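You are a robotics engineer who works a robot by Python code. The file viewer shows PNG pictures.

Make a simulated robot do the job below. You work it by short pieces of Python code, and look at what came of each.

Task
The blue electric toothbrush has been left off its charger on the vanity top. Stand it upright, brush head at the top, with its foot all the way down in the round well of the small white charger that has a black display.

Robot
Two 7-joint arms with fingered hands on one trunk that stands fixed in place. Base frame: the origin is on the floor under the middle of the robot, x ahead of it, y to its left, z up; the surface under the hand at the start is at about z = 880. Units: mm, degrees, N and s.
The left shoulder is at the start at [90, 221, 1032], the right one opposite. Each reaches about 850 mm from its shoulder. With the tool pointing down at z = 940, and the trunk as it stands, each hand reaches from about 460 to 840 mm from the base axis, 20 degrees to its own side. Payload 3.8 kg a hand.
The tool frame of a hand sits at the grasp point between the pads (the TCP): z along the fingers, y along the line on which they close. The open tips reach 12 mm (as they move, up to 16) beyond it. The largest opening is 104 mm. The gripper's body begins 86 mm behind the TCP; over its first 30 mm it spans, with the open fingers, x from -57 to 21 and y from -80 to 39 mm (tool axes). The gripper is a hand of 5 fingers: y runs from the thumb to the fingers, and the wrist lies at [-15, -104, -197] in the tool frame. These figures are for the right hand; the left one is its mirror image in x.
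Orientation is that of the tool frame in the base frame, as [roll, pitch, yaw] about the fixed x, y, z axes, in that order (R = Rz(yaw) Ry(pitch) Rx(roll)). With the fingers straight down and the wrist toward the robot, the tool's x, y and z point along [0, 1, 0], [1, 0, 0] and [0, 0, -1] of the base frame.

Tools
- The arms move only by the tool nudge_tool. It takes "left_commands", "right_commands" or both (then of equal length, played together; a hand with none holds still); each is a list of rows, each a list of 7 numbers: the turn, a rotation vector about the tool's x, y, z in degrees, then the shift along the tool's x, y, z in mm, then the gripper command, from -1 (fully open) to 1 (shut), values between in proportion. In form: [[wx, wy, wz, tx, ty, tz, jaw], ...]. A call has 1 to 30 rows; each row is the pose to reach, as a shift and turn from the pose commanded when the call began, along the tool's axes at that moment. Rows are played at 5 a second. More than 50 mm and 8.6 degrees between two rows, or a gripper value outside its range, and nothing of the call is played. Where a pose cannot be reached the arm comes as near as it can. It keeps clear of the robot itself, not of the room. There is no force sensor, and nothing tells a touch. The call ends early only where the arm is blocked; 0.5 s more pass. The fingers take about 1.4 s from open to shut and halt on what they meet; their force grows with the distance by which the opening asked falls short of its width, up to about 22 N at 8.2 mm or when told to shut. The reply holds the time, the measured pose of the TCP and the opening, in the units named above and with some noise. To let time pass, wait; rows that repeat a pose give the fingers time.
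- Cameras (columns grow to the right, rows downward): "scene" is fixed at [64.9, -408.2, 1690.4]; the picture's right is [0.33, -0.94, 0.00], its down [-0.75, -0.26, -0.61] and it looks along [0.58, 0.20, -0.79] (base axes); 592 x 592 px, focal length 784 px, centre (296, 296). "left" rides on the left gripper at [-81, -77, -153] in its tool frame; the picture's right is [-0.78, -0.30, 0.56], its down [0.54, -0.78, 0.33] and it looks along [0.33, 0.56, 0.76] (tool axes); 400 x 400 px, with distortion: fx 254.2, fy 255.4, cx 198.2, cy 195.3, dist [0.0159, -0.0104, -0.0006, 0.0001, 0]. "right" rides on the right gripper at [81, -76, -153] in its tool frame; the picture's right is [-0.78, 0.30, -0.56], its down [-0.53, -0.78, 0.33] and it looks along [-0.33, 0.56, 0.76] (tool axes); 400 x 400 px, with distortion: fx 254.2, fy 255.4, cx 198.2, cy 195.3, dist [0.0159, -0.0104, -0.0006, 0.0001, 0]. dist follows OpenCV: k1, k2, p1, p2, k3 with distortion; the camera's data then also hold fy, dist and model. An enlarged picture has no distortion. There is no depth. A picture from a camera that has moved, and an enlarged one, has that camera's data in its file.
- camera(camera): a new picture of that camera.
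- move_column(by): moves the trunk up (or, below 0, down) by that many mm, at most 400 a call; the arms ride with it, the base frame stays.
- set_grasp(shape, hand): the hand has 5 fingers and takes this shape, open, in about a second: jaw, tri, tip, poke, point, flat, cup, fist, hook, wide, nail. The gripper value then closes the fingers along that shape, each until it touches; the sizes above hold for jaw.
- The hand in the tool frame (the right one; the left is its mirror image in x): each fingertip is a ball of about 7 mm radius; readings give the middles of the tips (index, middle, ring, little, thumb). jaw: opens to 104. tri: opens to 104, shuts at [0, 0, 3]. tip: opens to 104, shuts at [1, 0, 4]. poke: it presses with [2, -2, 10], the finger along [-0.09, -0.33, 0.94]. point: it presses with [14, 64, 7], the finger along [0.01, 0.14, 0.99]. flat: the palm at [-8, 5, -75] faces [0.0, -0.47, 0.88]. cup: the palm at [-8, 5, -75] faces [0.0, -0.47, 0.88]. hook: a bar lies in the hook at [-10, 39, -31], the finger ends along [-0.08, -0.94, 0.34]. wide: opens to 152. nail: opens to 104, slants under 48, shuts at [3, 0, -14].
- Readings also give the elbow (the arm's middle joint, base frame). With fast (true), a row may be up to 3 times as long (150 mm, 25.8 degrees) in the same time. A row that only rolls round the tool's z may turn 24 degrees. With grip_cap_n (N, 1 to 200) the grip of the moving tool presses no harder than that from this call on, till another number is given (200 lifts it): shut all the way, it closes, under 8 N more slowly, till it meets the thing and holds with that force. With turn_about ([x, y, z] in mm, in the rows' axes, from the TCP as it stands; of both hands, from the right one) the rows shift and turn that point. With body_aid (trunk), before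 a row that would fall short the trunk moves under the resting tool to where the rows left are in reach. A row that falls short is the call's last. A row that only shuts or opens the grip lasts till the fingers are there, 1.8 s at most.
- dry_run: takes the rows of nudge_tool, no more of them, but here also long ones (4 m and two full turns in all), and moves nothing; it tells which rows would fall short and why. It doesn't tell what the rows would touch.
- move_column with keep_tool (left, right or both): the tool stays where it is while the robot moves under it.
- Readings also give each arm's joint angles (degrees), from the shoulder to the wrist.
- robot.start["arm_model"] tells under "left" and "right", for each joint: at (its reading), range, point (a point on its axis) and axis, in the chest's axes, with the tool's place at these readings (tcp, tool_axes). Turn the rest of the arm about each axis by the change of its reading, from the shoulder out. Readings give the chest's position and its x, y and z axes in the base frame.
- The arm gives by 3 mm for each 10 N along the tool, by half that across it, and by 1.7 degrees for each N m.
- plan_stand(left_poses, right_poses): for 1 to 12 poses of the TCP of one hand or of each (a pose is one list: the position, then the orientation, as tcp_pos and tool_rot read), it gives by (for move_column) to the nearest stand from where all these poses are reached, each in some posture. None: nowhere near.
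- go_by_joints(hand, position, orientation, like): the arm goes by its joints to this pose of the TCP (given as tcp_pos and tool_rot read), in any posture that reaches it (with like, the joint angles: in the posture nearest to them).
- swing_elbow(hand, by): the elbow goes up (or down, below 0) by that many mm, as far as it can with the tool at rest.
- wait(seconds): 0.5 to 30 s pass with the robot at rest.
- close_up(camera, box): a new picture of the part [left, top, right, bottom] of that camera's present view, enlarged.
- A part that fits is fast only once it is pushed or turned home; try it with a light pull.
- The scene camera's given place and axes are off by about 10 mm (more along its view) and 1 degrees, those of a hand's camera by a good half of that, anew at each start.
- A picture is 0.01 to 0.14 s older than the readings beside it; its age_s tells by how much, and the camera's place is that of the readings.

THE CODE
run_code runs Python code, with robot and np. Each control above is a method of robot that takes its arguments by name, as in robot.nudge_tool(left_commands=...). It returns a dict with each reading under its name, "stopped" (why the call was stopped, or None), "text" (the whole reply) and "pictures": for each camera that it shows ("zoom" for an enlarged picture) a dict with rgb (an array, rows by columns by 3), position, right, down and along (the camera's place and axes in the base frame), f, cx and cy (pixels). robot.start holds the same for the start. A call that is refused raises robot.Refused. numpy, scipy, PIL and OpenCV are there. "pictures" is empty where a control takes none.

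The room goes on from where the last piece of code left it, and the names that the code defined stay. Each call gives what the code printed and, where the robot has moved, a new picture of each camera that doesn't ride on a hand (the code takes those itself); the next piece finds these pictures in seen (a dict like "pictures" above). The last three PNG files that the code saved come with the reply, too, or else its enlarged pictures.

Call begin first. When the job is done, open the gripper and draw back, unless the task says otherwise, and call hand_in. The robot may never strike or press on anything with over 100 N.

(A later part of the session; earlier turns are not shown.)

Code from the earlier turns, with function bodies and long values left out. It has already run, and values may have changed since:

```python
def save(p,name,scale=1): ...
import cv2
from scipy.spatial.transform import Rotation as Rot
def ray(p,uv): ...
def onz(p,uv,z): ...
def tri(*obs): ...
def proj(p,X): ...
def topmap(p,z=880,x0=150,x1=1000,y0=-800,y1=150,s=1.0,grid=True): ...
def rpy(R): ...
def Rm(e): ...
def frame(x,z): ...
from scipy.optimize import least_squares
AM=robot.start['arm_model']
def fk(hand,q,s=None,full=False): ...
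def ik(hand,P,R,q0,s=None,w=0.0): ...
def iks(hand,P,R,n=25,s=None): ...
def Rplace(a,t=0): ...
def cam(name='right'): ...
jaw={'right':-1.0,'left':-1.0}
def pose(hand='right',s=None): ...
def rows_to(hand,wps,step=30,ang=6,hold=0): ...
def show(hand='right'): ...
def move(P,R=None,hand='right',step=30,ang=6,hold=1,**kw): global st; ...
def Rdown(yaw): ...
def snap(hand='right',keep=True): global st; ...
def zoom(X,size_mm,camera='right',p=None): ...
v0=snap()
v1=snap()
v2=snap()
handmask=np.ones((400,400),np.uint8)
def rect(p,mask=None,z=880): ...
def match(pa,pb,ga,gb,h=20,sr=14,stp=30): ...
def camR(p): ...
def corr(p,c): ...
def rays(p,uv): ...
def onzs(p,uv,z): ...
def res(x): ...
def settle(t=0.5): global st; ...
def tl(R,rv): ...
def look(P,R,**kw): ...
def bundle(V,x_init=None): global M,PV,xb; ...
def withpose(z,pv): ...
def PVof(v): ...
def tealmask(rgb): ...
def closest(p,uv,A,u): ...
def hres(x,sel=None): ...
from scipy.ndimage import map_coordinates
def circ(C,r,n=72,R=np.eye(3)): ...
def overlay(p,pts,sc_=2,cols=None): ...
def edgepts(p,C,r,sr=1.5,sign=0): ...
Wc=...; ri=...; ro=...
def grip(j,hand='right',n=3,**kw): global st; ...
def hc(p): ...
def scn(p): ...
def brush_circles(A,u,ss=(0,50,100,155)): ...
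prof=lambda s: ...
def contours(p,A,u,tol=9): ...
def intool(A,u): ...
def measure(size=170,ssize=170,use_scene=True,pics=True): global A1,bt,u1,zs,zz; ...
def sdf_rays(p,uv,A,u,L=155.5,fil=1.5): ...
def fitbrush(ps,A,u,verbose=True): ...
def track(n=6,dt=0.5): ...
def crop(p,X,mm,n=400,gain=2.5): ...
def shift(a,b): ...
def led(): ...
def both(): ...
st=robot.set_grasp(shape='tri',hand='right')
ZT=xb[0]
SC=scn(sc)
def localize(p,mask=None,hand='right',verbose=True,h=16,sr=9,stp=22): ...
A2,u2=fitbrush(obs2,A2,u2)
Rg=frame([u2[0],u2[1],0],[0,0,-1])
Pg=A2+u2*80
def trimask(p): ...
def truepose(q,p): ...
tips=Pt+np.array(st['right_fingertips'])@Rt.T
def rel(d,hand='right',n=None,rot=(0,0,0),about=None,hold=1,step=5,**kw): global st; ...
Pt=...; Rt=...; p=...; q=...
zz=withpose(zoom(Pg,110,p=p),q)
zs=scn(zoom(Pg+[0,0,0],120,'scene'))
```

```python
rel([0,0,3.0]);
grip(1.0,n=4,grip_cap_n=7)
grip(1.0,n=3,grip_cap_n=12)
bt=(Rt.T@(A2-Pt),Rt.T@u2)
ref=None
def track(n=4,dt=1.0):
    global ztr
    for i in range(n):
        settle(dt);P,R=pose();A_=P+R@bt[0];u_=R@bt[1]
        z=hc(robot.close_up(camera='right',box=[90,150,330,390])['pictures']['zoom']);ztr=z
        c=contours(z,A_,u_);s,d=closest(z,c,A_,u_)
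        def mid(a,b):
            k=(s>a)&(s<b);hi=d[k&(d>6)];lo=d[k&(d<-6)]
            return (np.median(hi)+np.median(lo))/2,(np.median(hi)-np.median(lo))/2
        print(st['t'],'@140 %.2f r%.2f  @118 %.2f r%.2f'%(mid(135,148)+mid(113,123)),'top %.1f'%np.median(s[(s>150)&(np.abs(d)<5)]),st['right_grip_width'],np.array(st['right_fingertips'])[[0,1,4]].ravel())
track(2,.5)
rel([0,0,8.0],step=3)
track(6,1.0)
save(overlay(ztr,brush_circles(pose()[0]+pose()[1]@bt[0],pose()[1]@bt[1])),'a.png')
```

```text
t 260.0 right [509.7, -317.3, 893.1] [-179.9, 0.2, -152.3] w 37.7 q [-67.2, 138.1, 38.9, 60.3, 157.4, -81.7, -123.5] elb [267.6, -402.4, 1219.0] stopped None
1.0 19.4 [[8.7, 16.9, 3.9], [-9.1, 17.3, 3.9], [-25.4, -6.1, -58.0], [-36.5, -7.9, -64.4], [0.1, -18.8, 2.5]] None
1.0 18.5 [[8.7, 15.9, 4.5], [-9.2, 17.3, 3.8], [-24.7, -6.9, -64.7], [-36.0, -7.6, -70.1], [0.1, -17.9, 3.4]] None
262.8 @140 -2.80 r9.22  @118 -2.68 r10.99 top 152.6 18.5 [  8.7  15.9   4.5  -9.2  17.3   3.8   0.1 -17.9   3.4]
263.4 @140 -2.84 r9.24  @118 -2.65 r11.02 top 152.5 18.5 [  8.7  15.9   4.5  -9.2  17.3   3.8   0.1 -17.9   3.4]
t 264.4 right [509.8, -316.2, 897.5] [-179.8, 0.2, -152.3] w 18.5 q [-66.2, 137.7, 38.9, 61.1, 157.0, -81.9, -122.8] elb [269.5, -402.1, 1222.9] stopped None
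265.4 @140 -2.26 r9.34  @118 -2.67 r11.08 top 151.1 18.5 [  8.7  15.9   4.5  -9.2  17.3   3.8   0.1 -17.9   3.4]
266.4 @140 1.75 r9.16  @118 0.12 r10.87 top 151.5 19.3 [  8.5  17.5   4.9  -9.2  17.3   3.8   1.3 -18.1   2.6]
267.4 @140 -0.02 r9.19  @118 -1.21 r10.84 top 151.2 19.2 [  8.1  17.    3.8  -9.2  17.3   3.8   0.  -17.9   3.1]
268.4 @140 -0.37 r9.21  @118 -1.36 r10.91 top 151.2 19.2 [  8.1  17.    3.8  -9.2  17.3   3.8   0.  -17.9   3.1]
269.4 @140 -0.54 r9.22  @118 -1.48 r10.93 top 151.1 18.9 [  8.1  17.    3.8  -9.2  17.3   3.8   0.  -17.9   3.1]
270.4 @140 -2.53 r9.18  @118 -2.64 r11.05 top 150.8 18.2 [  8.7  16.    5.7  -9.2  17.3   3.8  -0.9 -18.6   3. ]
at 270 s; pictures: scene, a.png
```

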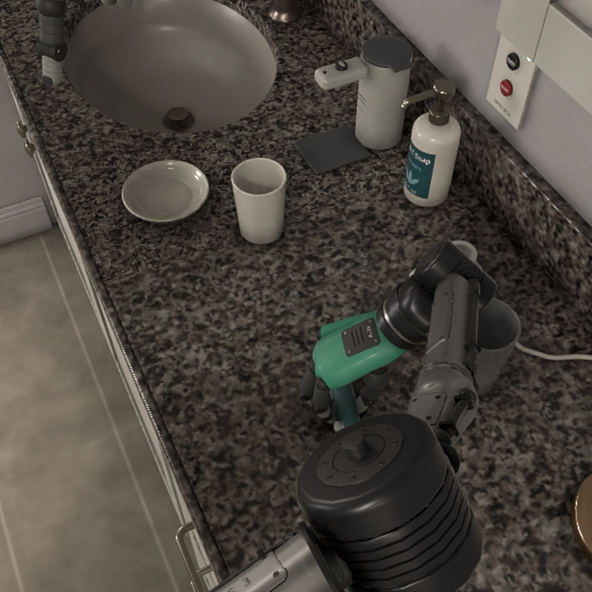

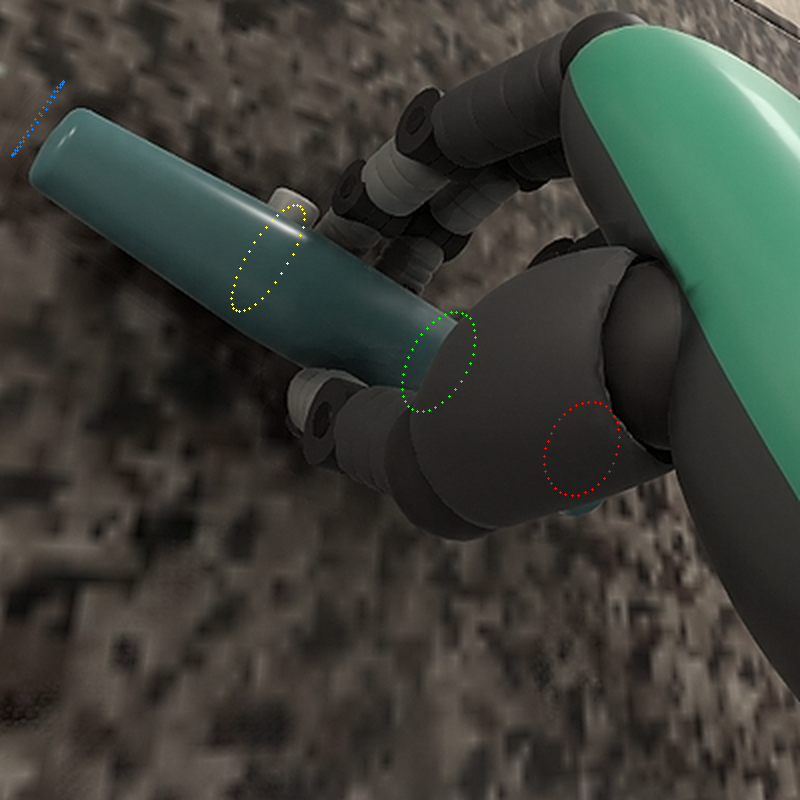

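```python
grip(0.64,n=2,grip_cap_n=200)
track(12,0.7)
save(overlay(ztr,brush_circles(pose()[0]+pose()[1]@bt[0],pose()[1]@bt[1])),'a.png')
```

```text
0.64 17.7 [[8.4, 18.3, 5.1], [-9.1, 17.7, 4.3], [-24.9, -3.9, -66.2], [-36.1, -5.7, -70.2], [-0.1, -19.8, 3.2]] None
272.0 @140 nan rnan  @118 nan rnan top 151.3 21.3 [  8.7  17.    4.6  -9.1  17.7   4.3  -0.7 -20.3   3.1]
272.7 @140 nan rnan  @118 nan rnan top 151.4 19.3 [  8.3  15.8   3.2  -9.6  17.6   3.9  -1.8 -19.4   2.8]
273.4 @140 nan rnan  @118 nan rnan top 151.3 20.4 [  8.3  15.8   3.2  -9.8  16.8   3.7  -0.6 -20.6   2.6]
274.1 @140 nan rnan  @118 nan rnan top 151.3 21.1 [  8.3  15.8   3.2  -8.   16.9   3.1  -1.6 -18.8   2.7]
274.8 @140 nan rnan  @118 nan rnan top 151.1 19.7 [  8.3  15.8   3.2  -8.3  17.    3.7  -1.9 -20.4   2.9]
275.5 @140 nan rnan  @118 nan rnan top 151.2 19.9 [  8.3  15.8   3.2  -8.3  17.    3.7  -1.9 -20.4   2.9]
276.2 @140 nan rnan  @118 nan rnan top 151.1 19.9 [  8.3  15.8   3.2  -8.3  17.    3.7  -1.9 -20.4   2.9]
276.9 @140 nan rnan  @118 nan rnan top 151.3 20.0 [  9.7  16.5   4.1  -8.3  17.    3.7  -1.9 -20.4   2.9]
277.6 @140 nan rnan  @118 nan rnan top 151.3 20.0 [  9.2  16.1   4.1  -8.3  17.    3.7  -1.9 -20.4   2.9]
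278.3 @140 nan rnan  @118 nan rnan top 151.2 20.0 [  9.2  16.1   4.1  -8.3  17.    3.7  -1.9 -20.4   2.9]
279.0 @140 nan rnan  @118 nan rnan top 151.2 20.0 [  9.2  16.1   4.1  -8.3  17.    3.7  -1.9 -20.4   2.9]
279.7 @140 nan rnan  @118 nan rnan top 151.3 21.2 [  9.2  16.8   3.6  -9.1  17.9   4.   -1.7 -19.6   2.9]
at 280 s; pictures: scene, a.png
```

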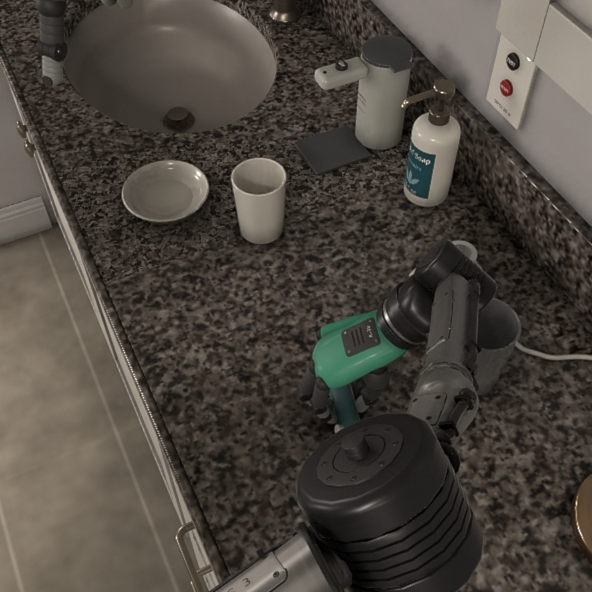

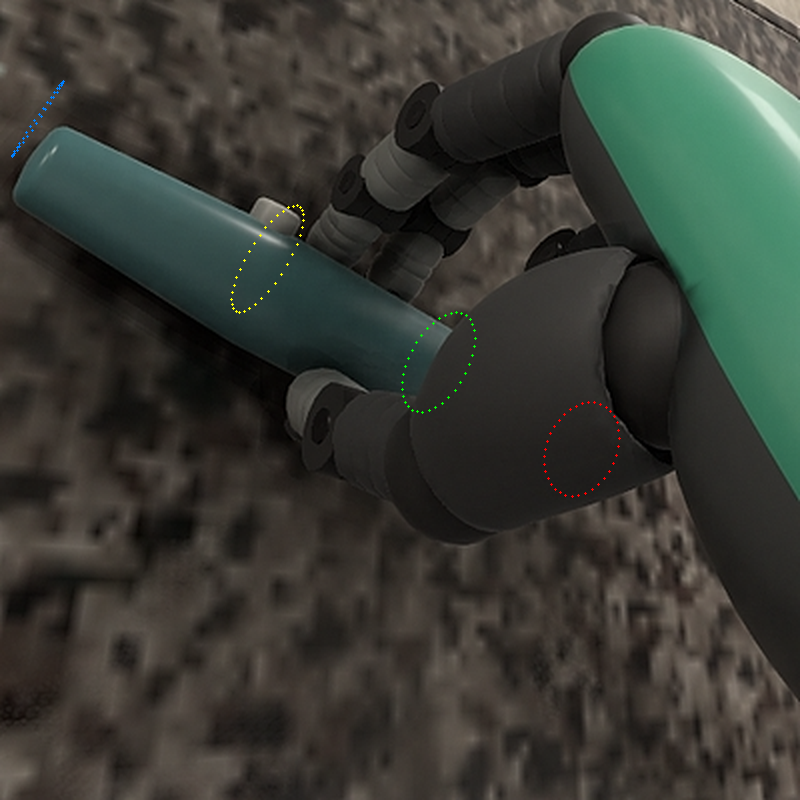

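```python
grip(0.1,n=3);settle(1.0)
def fit_on_counter(ps,A,u):
    cs=[contours(p,A,u)[::2] for p in ps];x=np.r_[A[:2],np.arctan2(u[1],u[0])*100]
    g=lambda x:(np.r_[x[:2],887.7],np.array([np.cos(x[2]/100),np.sin(x[2]/100),0.006]))
    for fs in(2,1,.4,.25):
        ks=[np.abs(sdf_rays(p,c,*g(x)))<4*fs+.3 for p,c in zip(ps,cs)]
        o=least_squares(lambda x:np.concatenate([sdf_rays(p,c[k],*g(x)) for p,c,k in zip(ps,cs,ks)]),x,loss='cauchy',f_scale=fs,max_nfev=20);x=o.x
    print('n',[int(k.sum()) for k in ks],np.median(np.abs(o.fun)).round(2));return g(x)
p=snap(keep=False);q=localize(p,trimask(p));Pt,Rt=truepose(q,p)
zz=withpose(zoom(Pg,200,p=p),q);A2,u2=fit_on_counter([zz],A2,u2);print(A2,u2*100,Pt)
Pg=A2+u2*77;print('handle in tool',Rt.T@(Pg-Pt),Rt.T@u2*100)
save(overlay(zz,brush_circles(A2,u2)),'a.png')
```

```text
0.1 46.8 [[9.0, 31.0, 4.2], [-9.1, 30.9, 4.0], [-25.2, -6.9, -54.5], [-36.9, -8.5, -61.4], [-0.1, -32.3, 3.5]] None
loc n 43 res 0.05 dcam [-0.31 -0.26  0.95] drot [-0.03 -0.1  -0.01] dTCP [-0.04 -0.35  0.95]
n [172] 0.32
[ 579.73 -277.26  887.7 ] [-86.04 -50.96   0.6 ] [ 509.56 -316.45  898.95]
handle in tool [-3.38 -1.82 10.82] [99.85 -5.16 -1.22]
at 283 s; pictures: scene, a.png
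```

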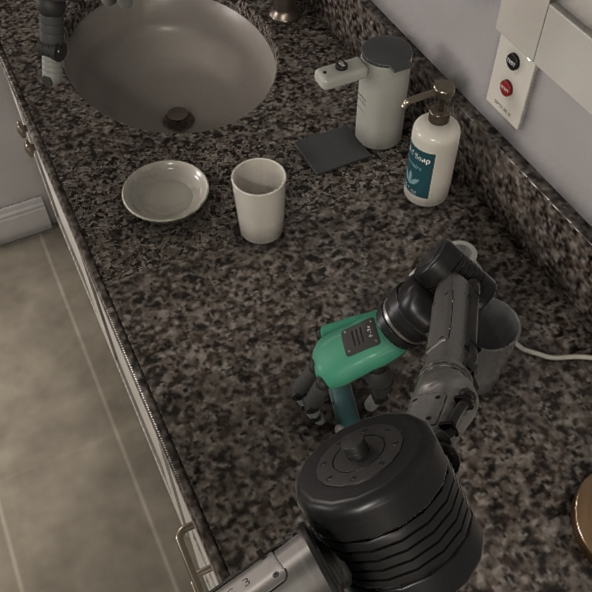

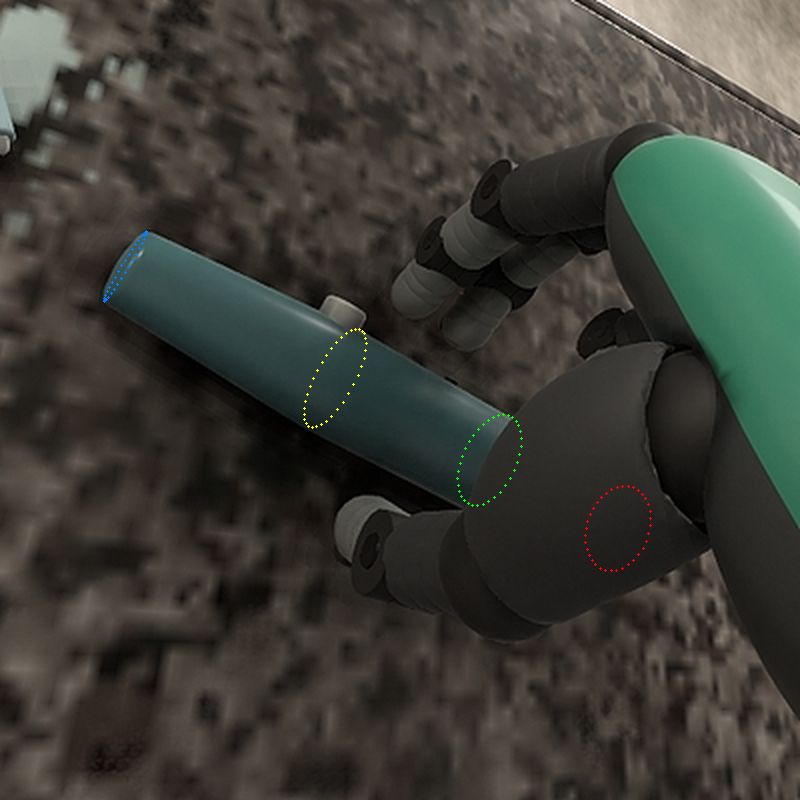

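```python
dyaw=np.degrees(np.arctan2(u2[1],u2[0])-np.arctan2(Rt[1,0],Rt[0,0]));print(dyaw)
rel([Pg[0]-Pt[0],Pg[1]-Pt[1],0],rot=[0,0,dyaw]);rel([0,0,-7.5],step=4);settle()
p=snap(keep=False);q=localize(p,trimask(p));Pt,Rt=truepose(q,p);print(Pt,'handle in tool',Rt.T@(Pg-Pt),Rt.T@u2*100)
grip(0.3,n=1);grip(1.0,n=3,grip_cap_n=7);grip(1.0,n=3,grip_cap_n=200)
bt=(Rt.T@(A2-Pt),Rt.T@u2)
def track(n=4,dt=1.0):
    global ztr
    for i in range(n):
        settle(dt);P,R=pose();A_=P+R@bt[0];u_=R@bt[1]
        z=hc(robot.close_up(camera='right',box=[80,150,320,390])['pictures']['zoom']);ztr=z
        c=contours(z,A_,u_,tol=14);s,d=closest(z,c,A_,u_)
        def mid(a,b):
            k=(s>a)&(s<b);m=(d[k].max()+d[k].min())/2;hi=d[k&(d>m)];lo=d[k&(d<m)]
            return (np.median(hi)+np.median(lo))/2,(np.median(hi)-np.median(lo))/2
        m1=mid(133,145);m2=mid(114,122)
        print(st['t'],'@140 %.2f r%.2f  @118 %.2f r%.2f'%(m1+m2),'top %.1f'%np.median(s[(s>147)&(np.abs(d-m1[0])<5)]),st['right_grip_width'],np.array(st['right_fingertips'])[[0,1,4]].ravel())
track(2,.5)
rel([0,0,11.0],step=3)
track(12,1.0)
save(overlay(ztr,brush_circles(pose()[0]+pose()[1]@bt[0],pose()[1]@bt[1])),'a.png')
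```

```text
2.944455865495367
t 284.2 right [513.2, -316.7, 899.5] [-179.9, 0.3, -149.3] w 46.8 q [-67.5, 139.6, 39.2, 57.9, 157.3, -84.5, -125.7] elb [271.2, -397.1, 1221.0] stopped None
t 285.0 right [513.3, -317.9, 892.7] [-180.0, 0.2, -149.3] w 46.8 q [-67.5, 141.1, 35.9, 57.1, 160.3, -83.8, -127.6] elb [278.7, -392.1, 1221.2] stopped None
loc n 44 res 0.05 dcam [ 0.62 -1.05 -0.05] drot [ 0.03 -0.02  0.03] dTCP [ 0.61 -0.95  0.02]
[ 513.91 -318.85  892.72] handle in tool [-0.81  2.23  4.56] [99.99  0.15 -1.  ]
0.3 34.5 [[7.3, 22.4, 3.2], [-8.8, 22.2, 2.5], [-24.9, -7.0, -56.4], [-36.4, -7.7, -63.4], [1.2, -17.2, 2.0]] None
1.0 25.6 [[8.4, 19.1, 3.7], [-9.6, 19.6, 2.1], [-24.4, -6.9, -64.2], [-36.3, -7.4, -68.7], [-0.5, -15.7, 1.8]] None
1.0 22.7 [[8.4, 19.1, 3.7], [-8.9, 18.6, 2.5], [-25.0, -4.3, -65.4], [-37.5, -5.8, -71.0], [0.8, -15.4, 2.0]] None
289.0 @140 2.44 r9.67  @118 1.90 r11.29 top 156.5 22.6 [  8.4  19.1   3.7  -8.   19.    2.9   0.8 -15.4   2. ]
289.5 @140 2.48 r9.68  @118 1.92 r11.28 top 156.6 22.6 [  8.4  19.1   3.7  -8.   19.    2.9   0.8 -15.4   2. ]
t 290.8 right [513.7, -316.3, 901.5] [-179.9, 0.2, -149.3] w 22.3 q [-66.8, 139.9, 38.2, 58.2, 158.1, -84.5, -125.8] elb [272.6, -394.7, 1225.2] stopped None
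291.8 @140 2.83 r9.78  @118 1.89 r11.34 top 157.1 22.0 [  8.8  19.4   4.1  -8.   19.    2.9   0.8 -15.4   2. ]
292.8 @140 1.02 r9.89  @118 0.69 r11.50 top 157.0 20.5 [  8.8  19.4   4.1  -8.   19.    2.9   0.  -15.2   2.2]
293.8 @140 1.03 r9.89  @118 0.58 r11.37 top 157.0 20.5 [  8.8  19.4   4.1  -8.   19.    2.9   0.  -15.2   2.2]
294.8 @140 1.60 r9.86  @118 1.00 r11.43 top 157.1 21.7 [  8.8  19.4   4.1  -8.   19.    2.9   0.  -15.2   2.2]
295.8 @140 1.51 r9.84  @118 0.97 r11.36 top 157.1 21.7 [  8.8  19.4   4.1  -8.   19.    2.9   0.  -15.2   2.2]
296.8 @140 2.58 r9.84  @118 1.68 r11.37 top 157.5 21.8 [  8.8  19.4   4.1  -8.   19.    2.9   0.6 -14.2   1.9]
297.8 @140 2.49 r9.95  @118 1.63 r11.36 top 157.5 21.8 [  8.8  19.4   4.1  -8.   19.    2.9   0.6 -14.2   1.9]
298.8 @140 2.09 r9.82  @118 1.37 r11.37 top 157.4 21.7 [  8.8  19.4   4.1  -8.   19.    2.9   0.6 -14.2   1.9]
299.8 @140 2.09 r9.81  @118 1.34 r11.40 top 157.4 21.7 [  8.8  19.4   4.1  -8.   19.    2.9   0.6 -14.2   1.9]
300.8 @140 2.07 r9.83  @118 1.37 r11.37 top 157.4 21.7 [  8.8  19.4   4.1  -8.   19.    2.9   0.6 -14.2   1.9]
301.8 @140 2.11 r9.83  @118 1.42 r11.39 top 157.4 21.7 [  8.8  19.4   4.1  -8.   19.    2.9   0.6 -14.2   1.9]
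302.8 @140 2.09 r9.81  @118 1.24 r11.39 top 157.4 21.7 [  8.8  19.4   4.1  -8.   19.    2.9   0.6 -14.2   1.9]
at 303 s; pictures: scene, a.png
```

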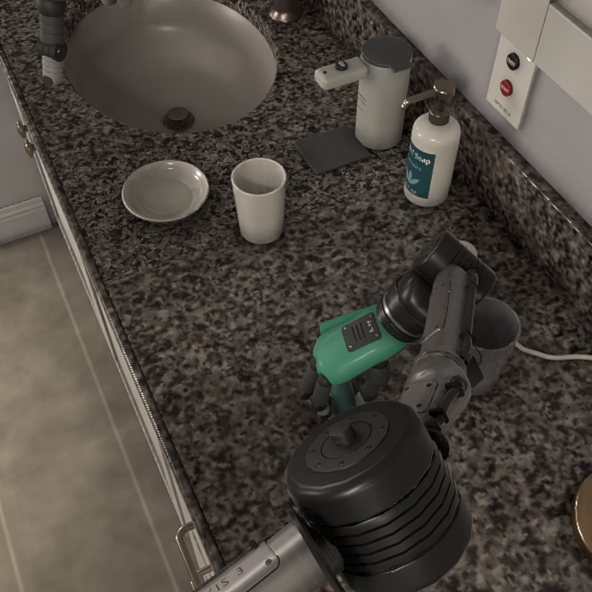

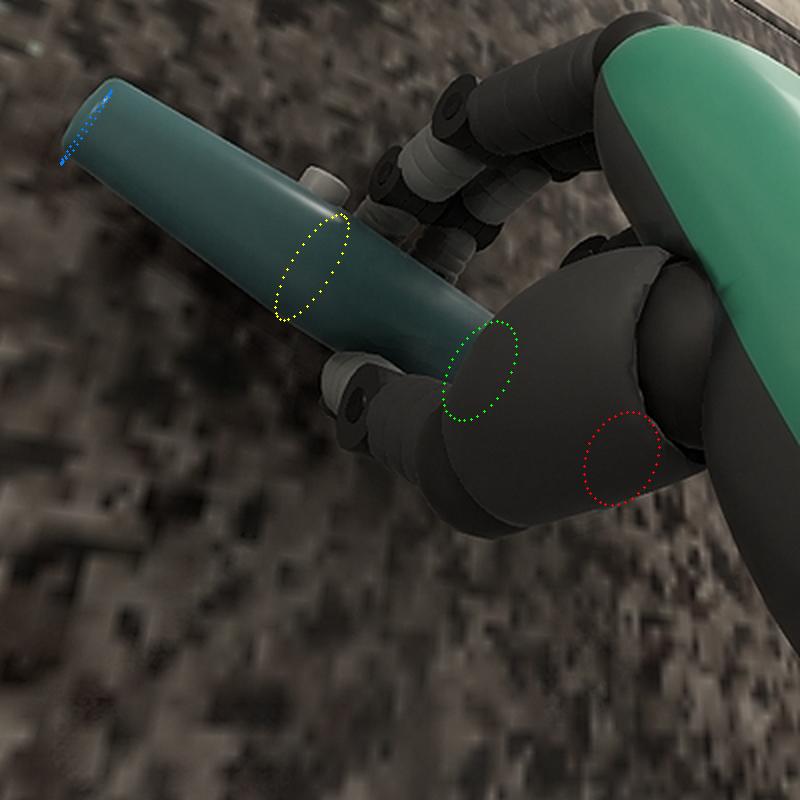

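```python
rgR=np.array(AM['right']['range'])
def ikE(P,R,q0,ez,we=0.3):
    def f(q):
        p,r,pts=fk('right',q,st,True)
        return np.r_[p-P,200*Rot.from_matrix(r@R.T).as_rotvec(),we*(pts[3][2]-ez),0.02*(q-q0)]
    o=least_squares(f,q0,max_nfev=40);return o.x,np.linalg.norm(o.fun[:6])
def slerp(Ra,Rb,f): return Ra@Rot.from_rotvec(Rot.from_matrix(Ra.T@Rb).as_rotvec()*f).as_matrix()
def sim(wps,q,n=6):
    q=np.array(q,float);Pa,Ra,pts=fk('right',q,st,True);ea=pts[3][2]
    for P,R,ez in wps:
        P=np.array(P,float)
        for i in range(1,n+1):
            f=i/n;q,e=ikE(Pa+(P-Pa)*f,slerp(Ra,R,f),q,ea+(ez-ea)*f);p_,r_,pts=fk('right',q,st,True)
            print(q.round(0),'m',round(min((q-rgR[:,0]).min(),(rgR[:,1]-q).min())),'e',round(e,1),'elb',pts[3].round(0),'wr',pts[5].round(0),'x',r_[:,0])
        Pa,Ra,ea=P,R,ez;print()
    return q
q0=st['right_joint angles'];Rc=pose()[1];RP=Rplace(-22)
print(np.degrees(np.linalg.norm(Rot.from_matrix(Rc.T@RP).as_rotvec())))
sim([([480,-290,980],Rc,1230),([520,-290,1030],slerp(Rc,RP,.5),1130),([620,-320,1060],RP,1000),([749,-396,1030],RP,1000)],q0)
```

```text
143.41654983863734
[ -66.  137.   44.   62.  153.  -85. -122.] m 0 e 0.0 elb [ 264. -409. 1223.] wr [ 573. -395. 1112.] x [-0.86 -0.51 -0.  ]
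[ -66.  134.   48.   65.  149.  -86. -118.] m 0 e 0.0 elb [ 255. -418. 1225.] wr [ 568. -390. 1125.] x [-0.86 -0.51 -0.  ]
[ -65.  131.   51.   68.  146.  -87. -115.] m 1 e 0.0 elb [ 248. -426. 1226.] wr [ 562. -386. 1138.] x [-0.86 -0.51 -0.  ]
[ -64.  130.   54.   71.  144.  -87. -112.] m 2 e 0.0 elb [ 241. -433. 1227.] wr [ 557. -381. 1151.] x [-0.86 -0.51 -0.  ]
[ -64.  128.   56.   74.  143.  -88. -109.] m 2 e 0.0 elb [ 234. -438. 1229.] wr [ 551. -377. 1164.] x [-0.86 -0.51 -0.  ]
[ -63.  126.   59.   76.  141.  -89. -107.] m 3 e 0.0 elb [ 228. -443. 1230.] wr [ 546. -372. 1177.] x [-0.86 -0.51 -0.  ]

[ -71.  129.   74.   75.  126.  -98. -104.] m -5 e 0.0 elb [ 245. -431. 1213.] wr [ 558. -331. 1196.] x [-0.78 -0.62  0.07]
[ -78.  133.   86.   75.  113. -107. -103.] m -12 e 0.0 elb [ 262. -416. 1197.] wr [ 565. -288. 1208.] x [-0.69 -0.7   0.17]
[ -83.  137.   96.   76.   99. -116. -104.] m -17 e 0.0 elb [ 277. -399. 1180.] wr [ 566. -246. 1214.] x [-0.59 -0.76  0.28]
[ -88.  141.  103.   77.   86. -124. -107.] m -22 e 0.0 elb [ 288. -382. 1163.] wr [ 562. -206. 1213.] x [-0.49 -0.78  0.39]
[ -92.  145.  108.   80.   72. -131. -113.] m -26 e 0.0 elb [ 296. -367. 1147.] wr [ 552. -169. 1206.] x [-0.39 -0.77  0.5 ]
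[ -96.  147.  111.   83.   58. -136. -122.] m -30 e 0.0 elb [ 299. -356. 1130.] wr [ 537. -138. 1193.] x [-0.29 -0.73  0.62]

[-101.  150.  114.   85.   38. -139. -136.] m -35 e 0.0 elb [ 300. -346. 1108.] wr [ 530. -119. 1173.] x [-0.2  -0.66  0.72]
[-106.  151.  116.   87.   18. -138. -151.] m -40 e 0.0 elb [ 295. -341. 1087.] wr [ 519. -108. 1149.] x [-0.12 -0.56  0.82]
[-111.  151.  118.   89.   -0. -134. -165.] m -45 e 0.0 elb [ 286. -342. 1065.] wr [ 507. -105. 1123.] x [-0.06 -0.44  0.89]
[-117.  150.  120.   92.  -16. -127. -176.] m -51 e 0.0 elb [ 272. -347. 1043.] wr [ 495. -111. 1096.] x [-0.02 -0.3   0.95]
[-123.  148.  124.   94.  -29. -117. -185.] m -57 e 0.0 elb [ 253. -355. 1022.] wr [ 485. -126. 1070.] x [ 0.   -0.15  0.99]
[-131.  147.  130.   96.  -40. -104. -191.] m -65 e 0.0 elb [ 230. -363. 1000.] wr [ 476. -149. 1045.] x [0. 0. 1.]

[-130.  148.  132.   90.  -41.  -99. -190.] m -64 e 0.0 elb [ 235. -356. 1000.] wr [ 498. -162. 1040.] x [0. 0. 1.]
[-130.  151.  134.   84.  -42.  -95. -190.] m -64 e 0.0 elb [ 241. -347. 1000.] wr [ 519. -175. 1035.] x [0. 0. 1.]
[-129.  153.  137.   78.  -44.  -90. -189.] m -63 e 0.0 elb [ 248. -335. 1000.] wr [ 541. -187. 1030.] x [0. 0. 1.]
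[-128.  157.  141.   70.  -47.  -84. -188.] m -62 e 0.0 elb [ 256. -319. 1000.] wr [ 562. -200. 1025.] x [0. 0. 1.]
[-127.  163.  148.   61.  -54.  -76. -188.] m -61 e 0.0 elb [ 266. -295. 1000.] wr [ 584. -213. 1020.] x [0. 0. 1.]
[-126.  175.  171.   51.  -77.  -63. -189.] m -60 e 0.1 elb [ 277. -241. 1001.] wr [ 605. -225. 1015.] x [0. 0. 1.]
at 303 s; pictures: none, as the robot has not moved
```

```python
def jpath(qa,qb,n=8):
    qa=np.array(qa,float);qb=np.array(qb,float)
    for f in np.linspace(0,1,n+1):
        q=qa+(qb-qa)*f;p_,r_,pts=fk('right',q,st,True)
        print(q.round(0),'tcp',p_.round(0),'elb',pts[3].round(0),'wr',pts[5].round(0),'x',r_[:,0],'z',r_[:,2])
qA,e=ikE(np.array([445,-305,1000.]),Rdown(140),np.array([-13,96,30,114,111,-62,-20.]),1200);print(qA,e)
qB,e=ikE(np.array([560,-330,1060.]),RP,np.array([50,20,-20,90,115,66,-10.]),1000);print(qB,e)
jpath(qA,qB)
sim([([749,-396,1030],RP,1000),([749,-396,975],RP,990)],qB,4)
```

```text
[-17.26  95.02  24.7  114.05 111.81 -55.76 -29.39] 0.003408119385182708
[ 42.75  41.69 -49.93 110.86 140.36 110.33 -11.61] 0.006565797478054836
[-17.  95.  25. 114. 112. -56. -29.] tcp [ 445. -305. 1000.] elb [  82. -512. 1200.] wr [ 389. -395. 1197.] x [-0.77  0.64  0.  ] z [-0. -0. -1.]
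[-10.  88.  15. 114. 115. -35. -27.] tcp [ 501. -286. 1025.] elb [  69. -515. 1168.] wr [ 382. -413. 1167.] x [-0.62  0.78  0.07] z [ 0.25  0.29 -0.92]
[ -2.  82.   6. 113. 119. -14. -25.] tcp [ 550. -287. 1063.] elb [  65. -512. 1133.] wr [ 380. -415. 1134.] x [-0.46  0.86  0.23] z [ 0.51  0.47 -0.72]
[  5.  75.  -3. 113. 123.   7. -23.] tcp [ 585. -307. 1100.] elb [  70. -504. 1098.] wr [ 383. -403. 1101.] x [-0.32  0.84  0.43] z [ 0.73  0.51 -0.45]
[ 13.  68. -13. 112. 126.  27. -21.] tcp [ 606. -335. 1122.] elb [  84. -491. 1066.] wr [ 392. -375. 1073.] x [-0.21  0.74  0.64] z [ 0.88  0.42 -0.2 ]
[ 20.  62. -22. 112. 130.  48. -18.] tcp [ 613. -359. 1124.] elb [ 104. -474. 1039.] wr [ 402. -334. 1053.] x [-0.13  0.57  0.81] z [ 0.97  0.25 -0.01]
[ 28.  55. -31. 112. 133.  69. -16.] tcp [ 607. -369. 1108.] elb [ 131. -453. 1018.] wr [ 412. -282. 1041.] x [-0.08  0.36  0.93] z [1.   0.03 0.07]
[ 35.  48. -41. 111. 137.  90. -14.] tcp [ 590. -359. 1084.] elb [ 163. -428. 1005.] wr [ 418. -223. 1039.] x [-0.04  0.16  0.99] z [ 0.98 -0.19  0.07]
[ 43.  42. -50. 111. 140. 110. -12.] tcp [ 560. -330. 1060.] elb [ 196. -400. 1000.] wr [ 416. -159. 1045.] x [0. 0. 1.] z [ 0.93 -0.37  0.  ]
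[ 46.  38. -48. 100. 141. 103. -10.] m 12 e 0.0 elb [ 212. -385. 1000.] wr [ 464. -176. 1037.] x [0. 0. 1.]
[ 49.  33. -46.  87. 140.  94.  -9.] m 21 e 0.0 elb [ 231. -362. 1000.] wr [ 511. -192. 1030.] x [0. 0. 1.]
[ 52.  25. -40.  71. 134.  84.  -8.] m 30 e 0.0 elb [ 252. -328. 1000.] wr [ 558. -209. 1022.] x [0. 0. 1.]
[ 54.   5.  -9.  51. 104.  63.  -8.] m 28 e 0.1 elb [ 277. -243. 1001.] wr [ 605. -225. 1015.] x [0. 0. 1.]

[53.  1. -2. 49. 95. 60. -6.] m 24 e 0.2 elb [ 276. -228.  999.] wr [ 605. -225. 1001.] x [0. 0. 1.]
[53.  0. -0. 46. 92. 59. -4.] m 23 e 0.5 elb [ 276. -224.  998.] wr [ 605. -226.  987.] x [ 0. -0.  1.]
[53.  0.  0. 44. 91. 59. -1.] m 23 e 1.0 elb [ 276. -224.  998.] wr [ 604. -226.  974.] x [ 0. -0.  1.]
[53.  0.  0. 41. 89. 58.  2.] m 23 e 1.7 elb [ 276. -224.  999.] wr [ 603. -226.  960.] x [ 0. -0.  1.]
at 303 s; pictures: none, as the robot has not moved
```

```python
rgL=np.array(AM['left']['range']);qL=np.array(st['left_joint angles'])
cposL=np.array([-81,-77,-153.]);cRL=np.array([[-0.78,-0.30,0.56],[0.54,-0.78,0.33],[0.33,0.56,0.76]]).T
box=np.array([[x,y,z] for x in(-24,58) for y in(-68,74) for z in(-90,16)])
def lcost(q,pr=False):
    P,R,pts=fk('left',q,st,True);C=P+R@cposL;Rc=R@cRL
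    v=Rc.T@(np.array([749,-396,1010.])-C);uv=v[:2]/v[2]
    B=P+box@R.T;az=np.degrees(np.arctan2(-396-C[1],749-C[0]))
    if pr: print(q.round(0),'tcp',P.round(0),np.round(rpy(R)),'cam',C.round(0),'az',az.round(0),'uv',uv,'wr',pts[5].round(0),'el',pts[3].round(0),'ymin',B[:,1].min().round(0),'zmin',B[:,2].min().round(0))
    return np.r_[(uv-[.3,-.2])*150,(az+90)*1.2,(C[2]-1170)*.15,np.maximum(0,-120-B[:,1]),np.maximum(0,1080-B[:,2]),max(0,1100-pts[5][2]),max(0,1050-pts[3][2]),(q-qL)*0.03]
sol=[]
rs=np.random.RandomState(1)
for k in range(12):
    o=least_squares(lcost,qL if k==0 else np.clip(qL+rs.randn(7)*40,rgL[:,0]+11,rgL[:,1]-11),bounds=(rgL[:,0]+10,rgL[:,1]-10),max_nfev=60);sol.append((o.cost,o.x))
sol.sort(key=lambda a:a[0])
for c,q in sol[:6]: print(round(c),end=' ');lcost(q,True)
print(qL)
```

```text
3 [ 108.    8. -135.   25. -150.  101. -110.] tcp [ 660.  429. 1217.] [ 111.  -22. -174.] cam [ 746.  267. 1170.] az -90.0 uv [ 0.3 -0.2] wr [ 660.  206. 1197.] el [ 333.  240. 1213.] ymin 314.0 zmin 1144.0
5 [ 95.  13. -46.  12. -57.  96. -64.] tcp [ 681.   89. 1184.] [ -69.  -20. -175.] cam [ 748.  266. 1172.] az -90.0 uv [ 0.3 -0.2] wr [ 657.  310. 1213.] el [ 332.  264. 1192.] ymin 41.0 zmin 1080.0
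5 [ 95.  13. -46.  12. -57.  96. -64.] tcp [ 681.   89. 1184.] [ -69.  -20. -175.] cam [ 748.  266. 1172.] az -90.0 uv [ 0.3 -0.2] wr [ 657.  310. 1213.] el [ 332.  264. 1192.] ymin 41.0 zmin 1080.0
5 [ 95.  13. -46.  12. -57.  96. -64.] tcp [ 681.   89. 1184.] [ -69.  -20. -175.] cam [ 748.  266. 1172.] az -90.0 uv [ 0.3 -0.2] wr [ 657.  310. 1213.] el [ 332.  264. 1192.] ymin 41.0 zmin 1080.0
5 [ 95.  13. -46.  12. -57.  96. -64.] tcp [ 681.   89. 1184.] [ -69.  -20. -175.] cam [ 748.  266. 1172.] az -90.0 uv [ 0.3 -0.2] wr [ 657.  310. 1213.] el [ 332.  264. 1192.] ymin 41.0 zmin 1080.0
5 [ 95.  16. -61.  18. -42.  92. -62.] tcp [ 682.   80. 1183.] [ -69.  -20. -175.] cam [ 748.  257. 1172.] az -90.0 uv [ 0.3 -0.2] wr [ 657.  300. 1214.] el [ 330.  275. 1185.] ymin 32.0 zmin 1080.0
[ 130.3   -0.1  -80.9   50.4  -98.1   95.2 -130.1]
at 303 s; pictures: none, as the robot has not moved
```

```python
def lcost2(q):
    P,R=fk('left',q,st);C=P+R@cposL
    return np.r_[lcost(q),(C[1]-80)*0.12]
o=least_squares(lcost2,sol[1][1],bounds=(rgL[:,0]+10,rgL[:,1]-10),max_nfev=100);qLv=o.x;lcost(qLv,True)
for f in np.linspace(0,1,7):
    q=qL+(qLv-qL)*f;P,R,pts=fk('left',q,st,True);print(P.round(0),(P+R@cposL).round(0),pts[5].round(0),pts[3].round(0))
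```

```text
[ 97.  -2. -49.  12. -61.  83. -56.] tcp [ 682.  -76. 1178.] [ -74.  -21. -173.] cam [ 748.  102. 1180.] az -90.0 uv [ 0.3 -0.2] wr [ 658.  141. 1227.] el [ 333.  185. 1198.] ymin -120.0 zmin 1080.0
[ 557.  -56. 1306.] [ 480. -137. 1459.] [ 453.  -41. 1503.] [ 282.  190. 1343.]
[ 567.  -79. 1286.] [ 532. -115. 1469.] [ 495.  -14. 1488.] [ 295.  189. 1322.]
[ 580.  -96. 1272.] [ 591.  -79. 1460.] [ 537.   17. 1460.] [ 307.  187. 1299.]
[ 599. -105. 1259.] [ 650.  -33. 1426.] [ 578.   49. 1420.] [ 317.  186. 1275.]
[ 624. -104. 1242.] [ 702.   16. 1366.] [ 614.   81. 1367.] [ 324.  186. 1250.]
[ 653.  -94. 1216.] [ 737.   63. 1281.] [ 641.  112. 1302.] [ 330.  185. 1224.]
[ 682.  -76. 1178.] [ 748.  102. 1180.] [ 658.  141. 1227.] [ 333.  185. 1198.]
at 303 s; pictures: none, as the robot has not moved
```

```python
def gojoints(hand,q):
    global st
    P,R=fk(hand,q,st)
    st=robot.go_by_joints(hand=hand,position=[float(x) for x in P],orientation=[float(x) for x in rpy(R)],like=[float(x) for x in q]);show(hand)
st=robot.set_grasp(shape='fist',hand='left')
gojoints('left',qLv);track(1,1.0)
pl=snap('left',keep=False);save(pl,'a.png',2)
zl=zoom(Wc+[0,0,40],200,'left',p=pl);save(overlay(zl,[circ(Wc,ri),circ(Wc,ro)]),'b.png');show()
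```

```text
t 306.6 left [681.8, -75.2, 1176.3] [-74.6, -20.7, -172.7] w 0.0 q [96.7, -1.5, -50.7, 14.3, -60.4, 82.0, -55.0] elb [335.6, 189.8, 1192.4] stopped None
307.6 @140 1.59 r9.97  @118 0.92 r11.36 top 157.9 21.7 [  9.6  19.1   4.4  -8.   19.    2.9   0.6 -14.2   1.9]
t 307.6 right [513.9, -316.2, 901.4] [-179.9, 0.2, -149.3] w 21.7 q [-66.2, 139.7, 38.1, 58.5, 157.9, -84.6, -125.6] elb [272.9, -396.4, 1223.7] stopped None
at 308 s; pictures: scene, a.png, b.png
```

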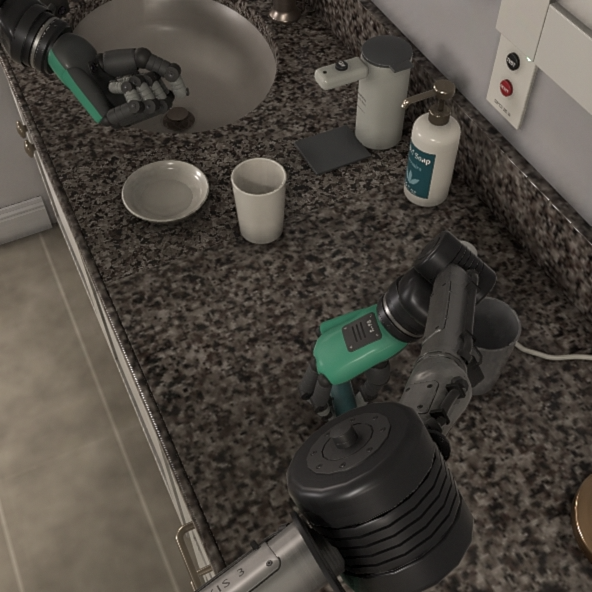

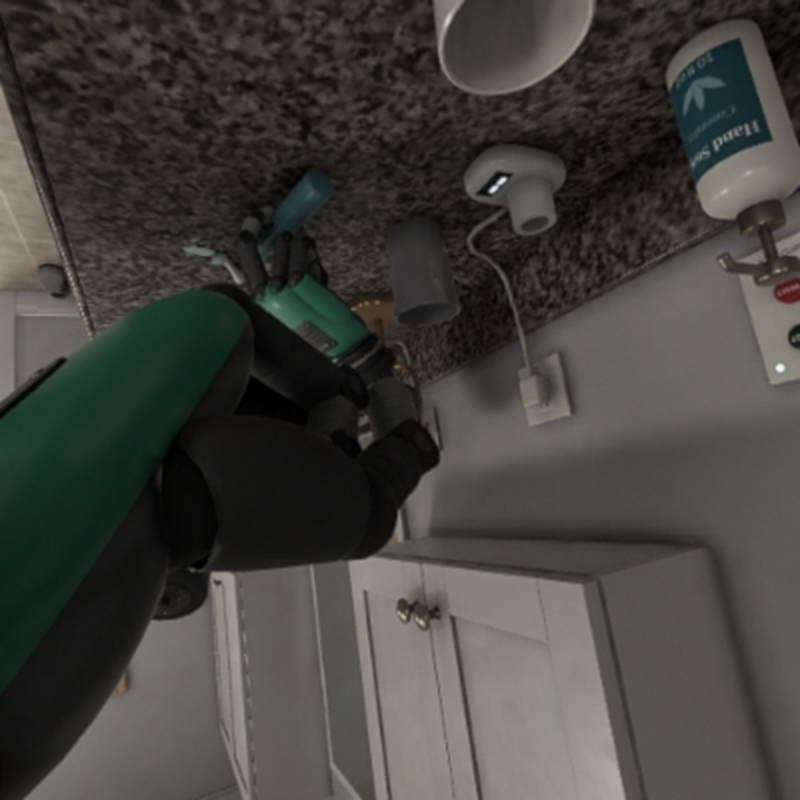

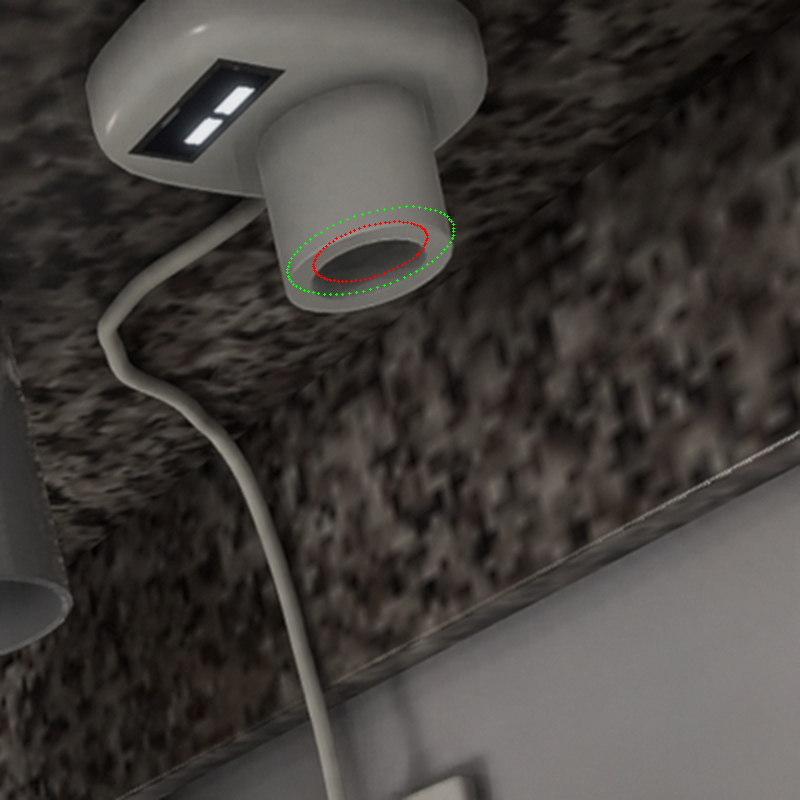

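```python
def anchor(p,C=None,sr=(3,1.5,.8,.6),verbose=True,valid=None):
    C=Wc if C is None else C;q=p
    g=cv2.GaussianBlur(cv2.cvtColor(p['rgb'],cv2.COLOR_RGB2GRAY).astype(np.float32),(0,0),0.8)
    tm=cv2.dilate(tealmask(p['rgb']),np.ones((7,7)))
    mmpp=np.linalg.norm(C-p['position'])/p['f']
    for s_ in sr:
        obsv=[]
        # far half of outer rim, whole inner rim, and the two flanks of the tube
        v=C-q['position'];v[2]=0;v/=np.linalg.norm(v);n=np.array([-v[1],v[0],0])
        for r_,sg,half in((ri,1,False),(ro,-1,True)):
            X=circ(C,r_);k=((X-C)@v>-2) if half else np.ones(len(X),bool)
            uv=proj(q,X);uv2=proj(q,circ(C,r_+.5));t=np.roll(uv,-1,0)-np.roll(uv,1,0);N=np.c_[t[:,1],-t[:,0]];N/=np.linalg.norm(N,axis=1)[:,None];N*=np.sign(((uv2-uv)*N).sum(1))[:,None]
            obsv.append((X[k],uv[k],N[k],sg))
        X=np.vstack([o_[0] for o_ in obsv]);uv=np.vstack([o_[1] for o_ in obsv]);N=np.vstack([o_[2] for o_ in obsv]);sg=np.concatenate([np.full(len(o_[0]),o_[3]) for o_ in obsv])
        ts=np.arange(-s_/mmpp,s_/mmpp,.2);UV=uv[None]+ts[:,None,None]*N[None]
        I=map_coordinates(g,[UV[...,1]-.5,UV[...,0]-.5],order=1,mode='nearest');D=np.gradient(I,axis=0)*sg*5
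        T=map_coordinates(tm,[UV[...,1]-.5,UV[...,0]-.5],order=0,mode='nearest').max(0)
        k=D.argmax(0);j=np.arange(len(X));w=(D[k,j]>1.5)&(T==0)&(k>0)&(k<len(ts)-1);E=UV[k,j]
        o=least_squares(lambda c:np.r_[((proj(corr(q,np.r_[0,0,0,c,0]),X[w])-E[w])*N[w]).sum(1)*mmpp,c*.01],np.zeros(2),loss='cauchy',f_scale=.2)
        q=corr(q,np.r_[0,0,0,o.x,0])
    if verbose: print('anchor n',w.sum(),'res',np.median(np.abs(o.fun)).round(2),'shift mm',(proj(q,C)-proj(p,C))[0]*mmpp)
    return q
mk=np.ones((400,400),np.uint8);mk[80:,:240]=0
ql=localize(pl,mk,'left')
zl2=withpose(zl,ql);print(proj(zl2,Wc)*2,proj(zl2,[712.9,-387.4,897.4])*2)
zl3=anchor(zl2)
save(overlay(zl3,[circ(Wc,ri),circ(Wc,ro),circ(Wc-[0,0,37],ro),np.array([[712.9,-387.4,897.4]])]),'b.png')
print(proj(withpose(pl,zl3),np.array([[930.8,-397.2,1052.6],[725.2,-382.6,1264.7]]))*2)
```

```text
loc n 81 res 0.04 dcam [-2.72 -5.22 -6.76] drot [-0.07 -0.47  0.35] dTCP [-1.62 -5.63 -7.12]
[[363.38 267.76]] [[186.65 162.37]]
anchor n 95 res 0.06 shift mm [1.39 0.76]
[[784.13 287.99]
 [579.75 578.82]]
at 308 s; pictures: b.png
```

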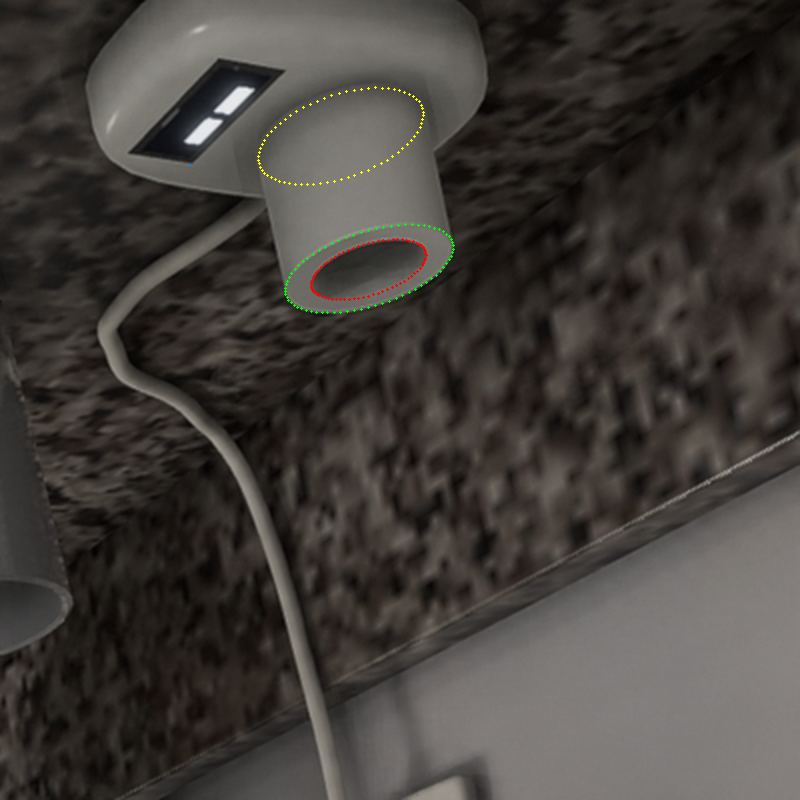

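```python
Xred=tri((PVof(v1),(529/2,170/2)),(PVof(v0),(370/2,111/2)),(PVof(v2),(572/2,182/2)),(SC,(506,88)));Xcab=tri((PVof(v1),(737/2,97/2)),(PVof(v0),(412/2,15/2)),(SC,(497,32)));print(Xred,Xcab)
qq=withpose(pl,zl3);uvW=proj(qq,Wc)[0]
gp=np.array([[x,y,ZT] for x in(500,600,700,800) for y in(-150,-250,-330)]);uvg=proj(ql,gp)
def f(c):
    q=corr(qq,c);return np.r_[(proj(q,Wc)[0]-uvW)/.1,(proj(q,Xred[0])[0]-[789/2,292/2])/.7,(proj(q,Xcab[0])[0]-[585/2,582/2])/1,(proj(q,gp)-uvg).ravel()/1.2,c[:3]/4]
o=least_squares(f,np.zeros(6));print(o.x,o.fun[:6]);qlf=corr(qq,o.x)
xl=np.r_[camR(pl).T@(qlf['position']-pl['position']),np.degrees(Rot.from_matrix(camR(pl).T@camR(qlf)).as_rotvec())];print(xl)
lc=lambda p:corr(p,xl)
P,R=pose()
move([490,-305,945],R,step=10);track(1,.5)
move([445,-305,990],Rdown(140),step=15,ang=5);track(1,.5)
```

```text
(array([ 931.69, -396.21, 1056.88]), [0.4, 0.9, 0.2, 0.4]) (array([ 722.91, -380.18, 1268.02]), [2.2, 1.4, 2.1])
[-1.75  1.61  2.33  0.29  0.15  0.28] [-0.14 -0.26 -0.26 -0.94 -2.19  1.41]
[-3.38 -3.74  9.36  0.53  0.43  0.67]
t 309.5 right [491.4, -306.4, 944.9] [-179.9, 0.2, -149.3] w 21.7 q [-58.7, 132.3, 42.4, 70.9, 151.2, -84.8, -117.2] elb [241.0, -423.5, 1245.7] stopped None
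310.0 @140 6.36 r9.79  @118 3.40 r10.26 top 158.0 21.5 [ 10.8  20.    3.6  -9.5  18.3   2.9   1.8 -14.2   2.4]
t 313.5 right [442.6, -304.4, 990.3] [-179.9, -0.2, 140.4] w 22.1 q [-3.3, 99.0, 7.6, 114.5, 116.1, -51.4, -32.1] elb [81.4, -511.7, 1218.1] stopped None
314.0 @140 3.22 r9.91  @118 2.07 r11.54 top 155.8 22.1 [  9.3  19.9   4.1  -9.3  19.2   2.8   0.3 -15.    2.3]
at 314 s; pictures: scene, 358_zoom.png, 361_zoom.png
```

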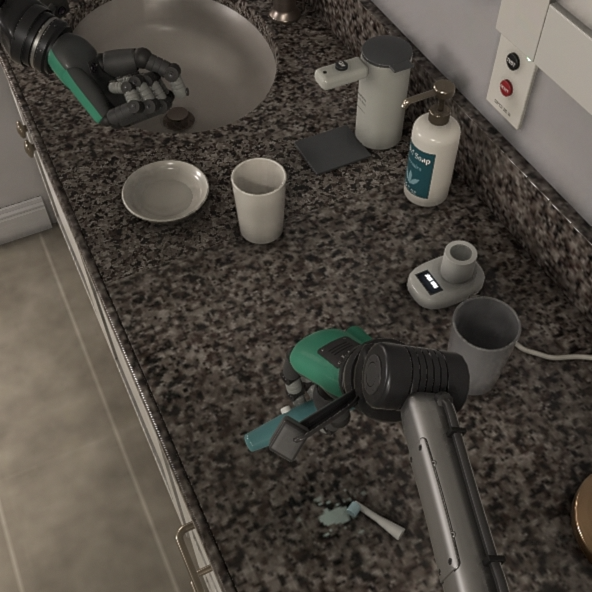

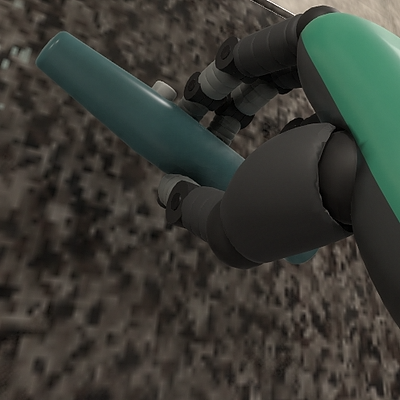

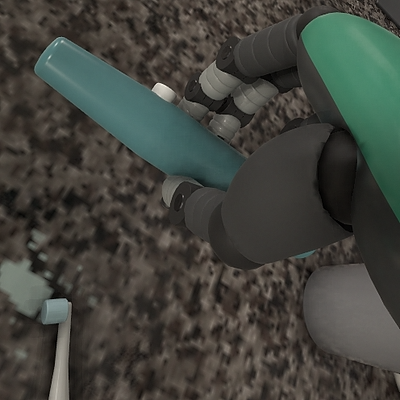

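```python
qA=np.array(st['right_joint angles'])
qB,e=ikE(np.array([610,-345,1070.]),RP,np.array([50,30,-40,90,135,95,-10.]),1010)
jpath(qA,qB,6)
for f in(1/3,2/3,1):
    gojoints('right',qA+(qB-qA)*f);track(1,.5)
    if st['right_grip_width']<15: break
```

```text
[ -3.  99.   8. 114. 116. -52. -32.] tcp [ 442. -306.  991.] elb [  80. -510. 1217.] wr [ 387. -396. 1188.] x [-0.77  0.64  0.  ] z [-0.  0. -1.]
[  5.  89.  -2. 112. 121. -26. -29.] tcp [ 525. -289. 1033.] elb [  72. -514. 1166.] wr [ 386. -418. 1152.] x [-0.55  0.82  0.12] z [ 0.35  0.36 -0.87]
[ 14.  79. -12. 110. 125.   0. -25.] tcp [ 591. -309. 1087.] elb [  79. -508. 1116.] wr [ 395. -414. 1112.] x [-0.34  0.86  0.37] z [ 0.67  0.5  -0.55]
[ 23.  69. -21. 107. 130.  26. -22.] tcp [ 629. -348. 1119.] elb [ 101. -491. 1071.] wr [ 413. -384. 1077.] x [-0.18  0.74  0.65] z [ 0.89  0.41 -0.22]
[ 32.  59. -31. 105. 135.  52. -18.] tcp [ 644. -379. 1119.] elb [ 135. -465. 1037.] wr [ 435. -330. 1054.] x [-0.08  0.5   0.86] z [ 0.99  0.17 -0.  ]
[ 41.  49. -40. 103. 139.  78. -15.] tcp [ 637. -379. 1096.] elb [ 177. -430. 1016.] wr [ 456. -258. 1047.] x [-0.03  0.23  0.97] z [ 0.99 -0.12  0.06]
[ 50.  39. -50. 100. 144. 104. -11.] tcp [ 610. -345. 1070.] elb [ 221. -389. 1010.] wr [ 466. -174. 1055.] x [0. 0. 1.] z [ 0.93 -0.37 -0.  ]
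Traceback (most recent call last):
  File "code48", line 6, in <module>
    gojoints('right',qA+(qB-qA)*f);track(1,.5)
    ~~~~~~~~^^^^^^^^^^^^^^^^^^^^^^
  File "code45", line 5, in gojoints
    st=robot.go_by_joints(hand=hand,position=[float(x) for x in P],orientation=[float(x) for x in rpy(R)],like=[float(x) for x in q]);show(hand)
Refused: it found no way there; nothing moved
at 314 s; pictures: scene
```

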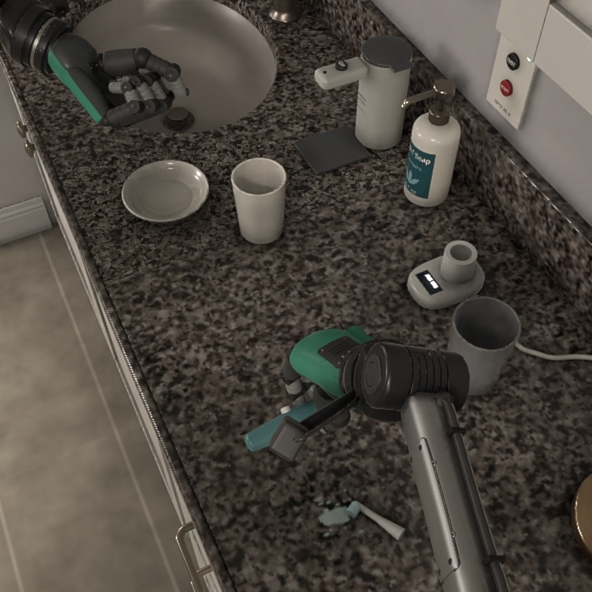

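```python
for f in(.5,2/3,1):
    try:
        gojoints('right',qA+(qB-qA)*f);track(1,.5);print('done',f);break
    except robot.Refused as e: print(f,e)
```

```text
0.5 it found no way there; nothing moved
0.6666666666666666 it found no way there; nothing moved
1 it found no way there; nothing moved
at 314 s; pictures: scene
```

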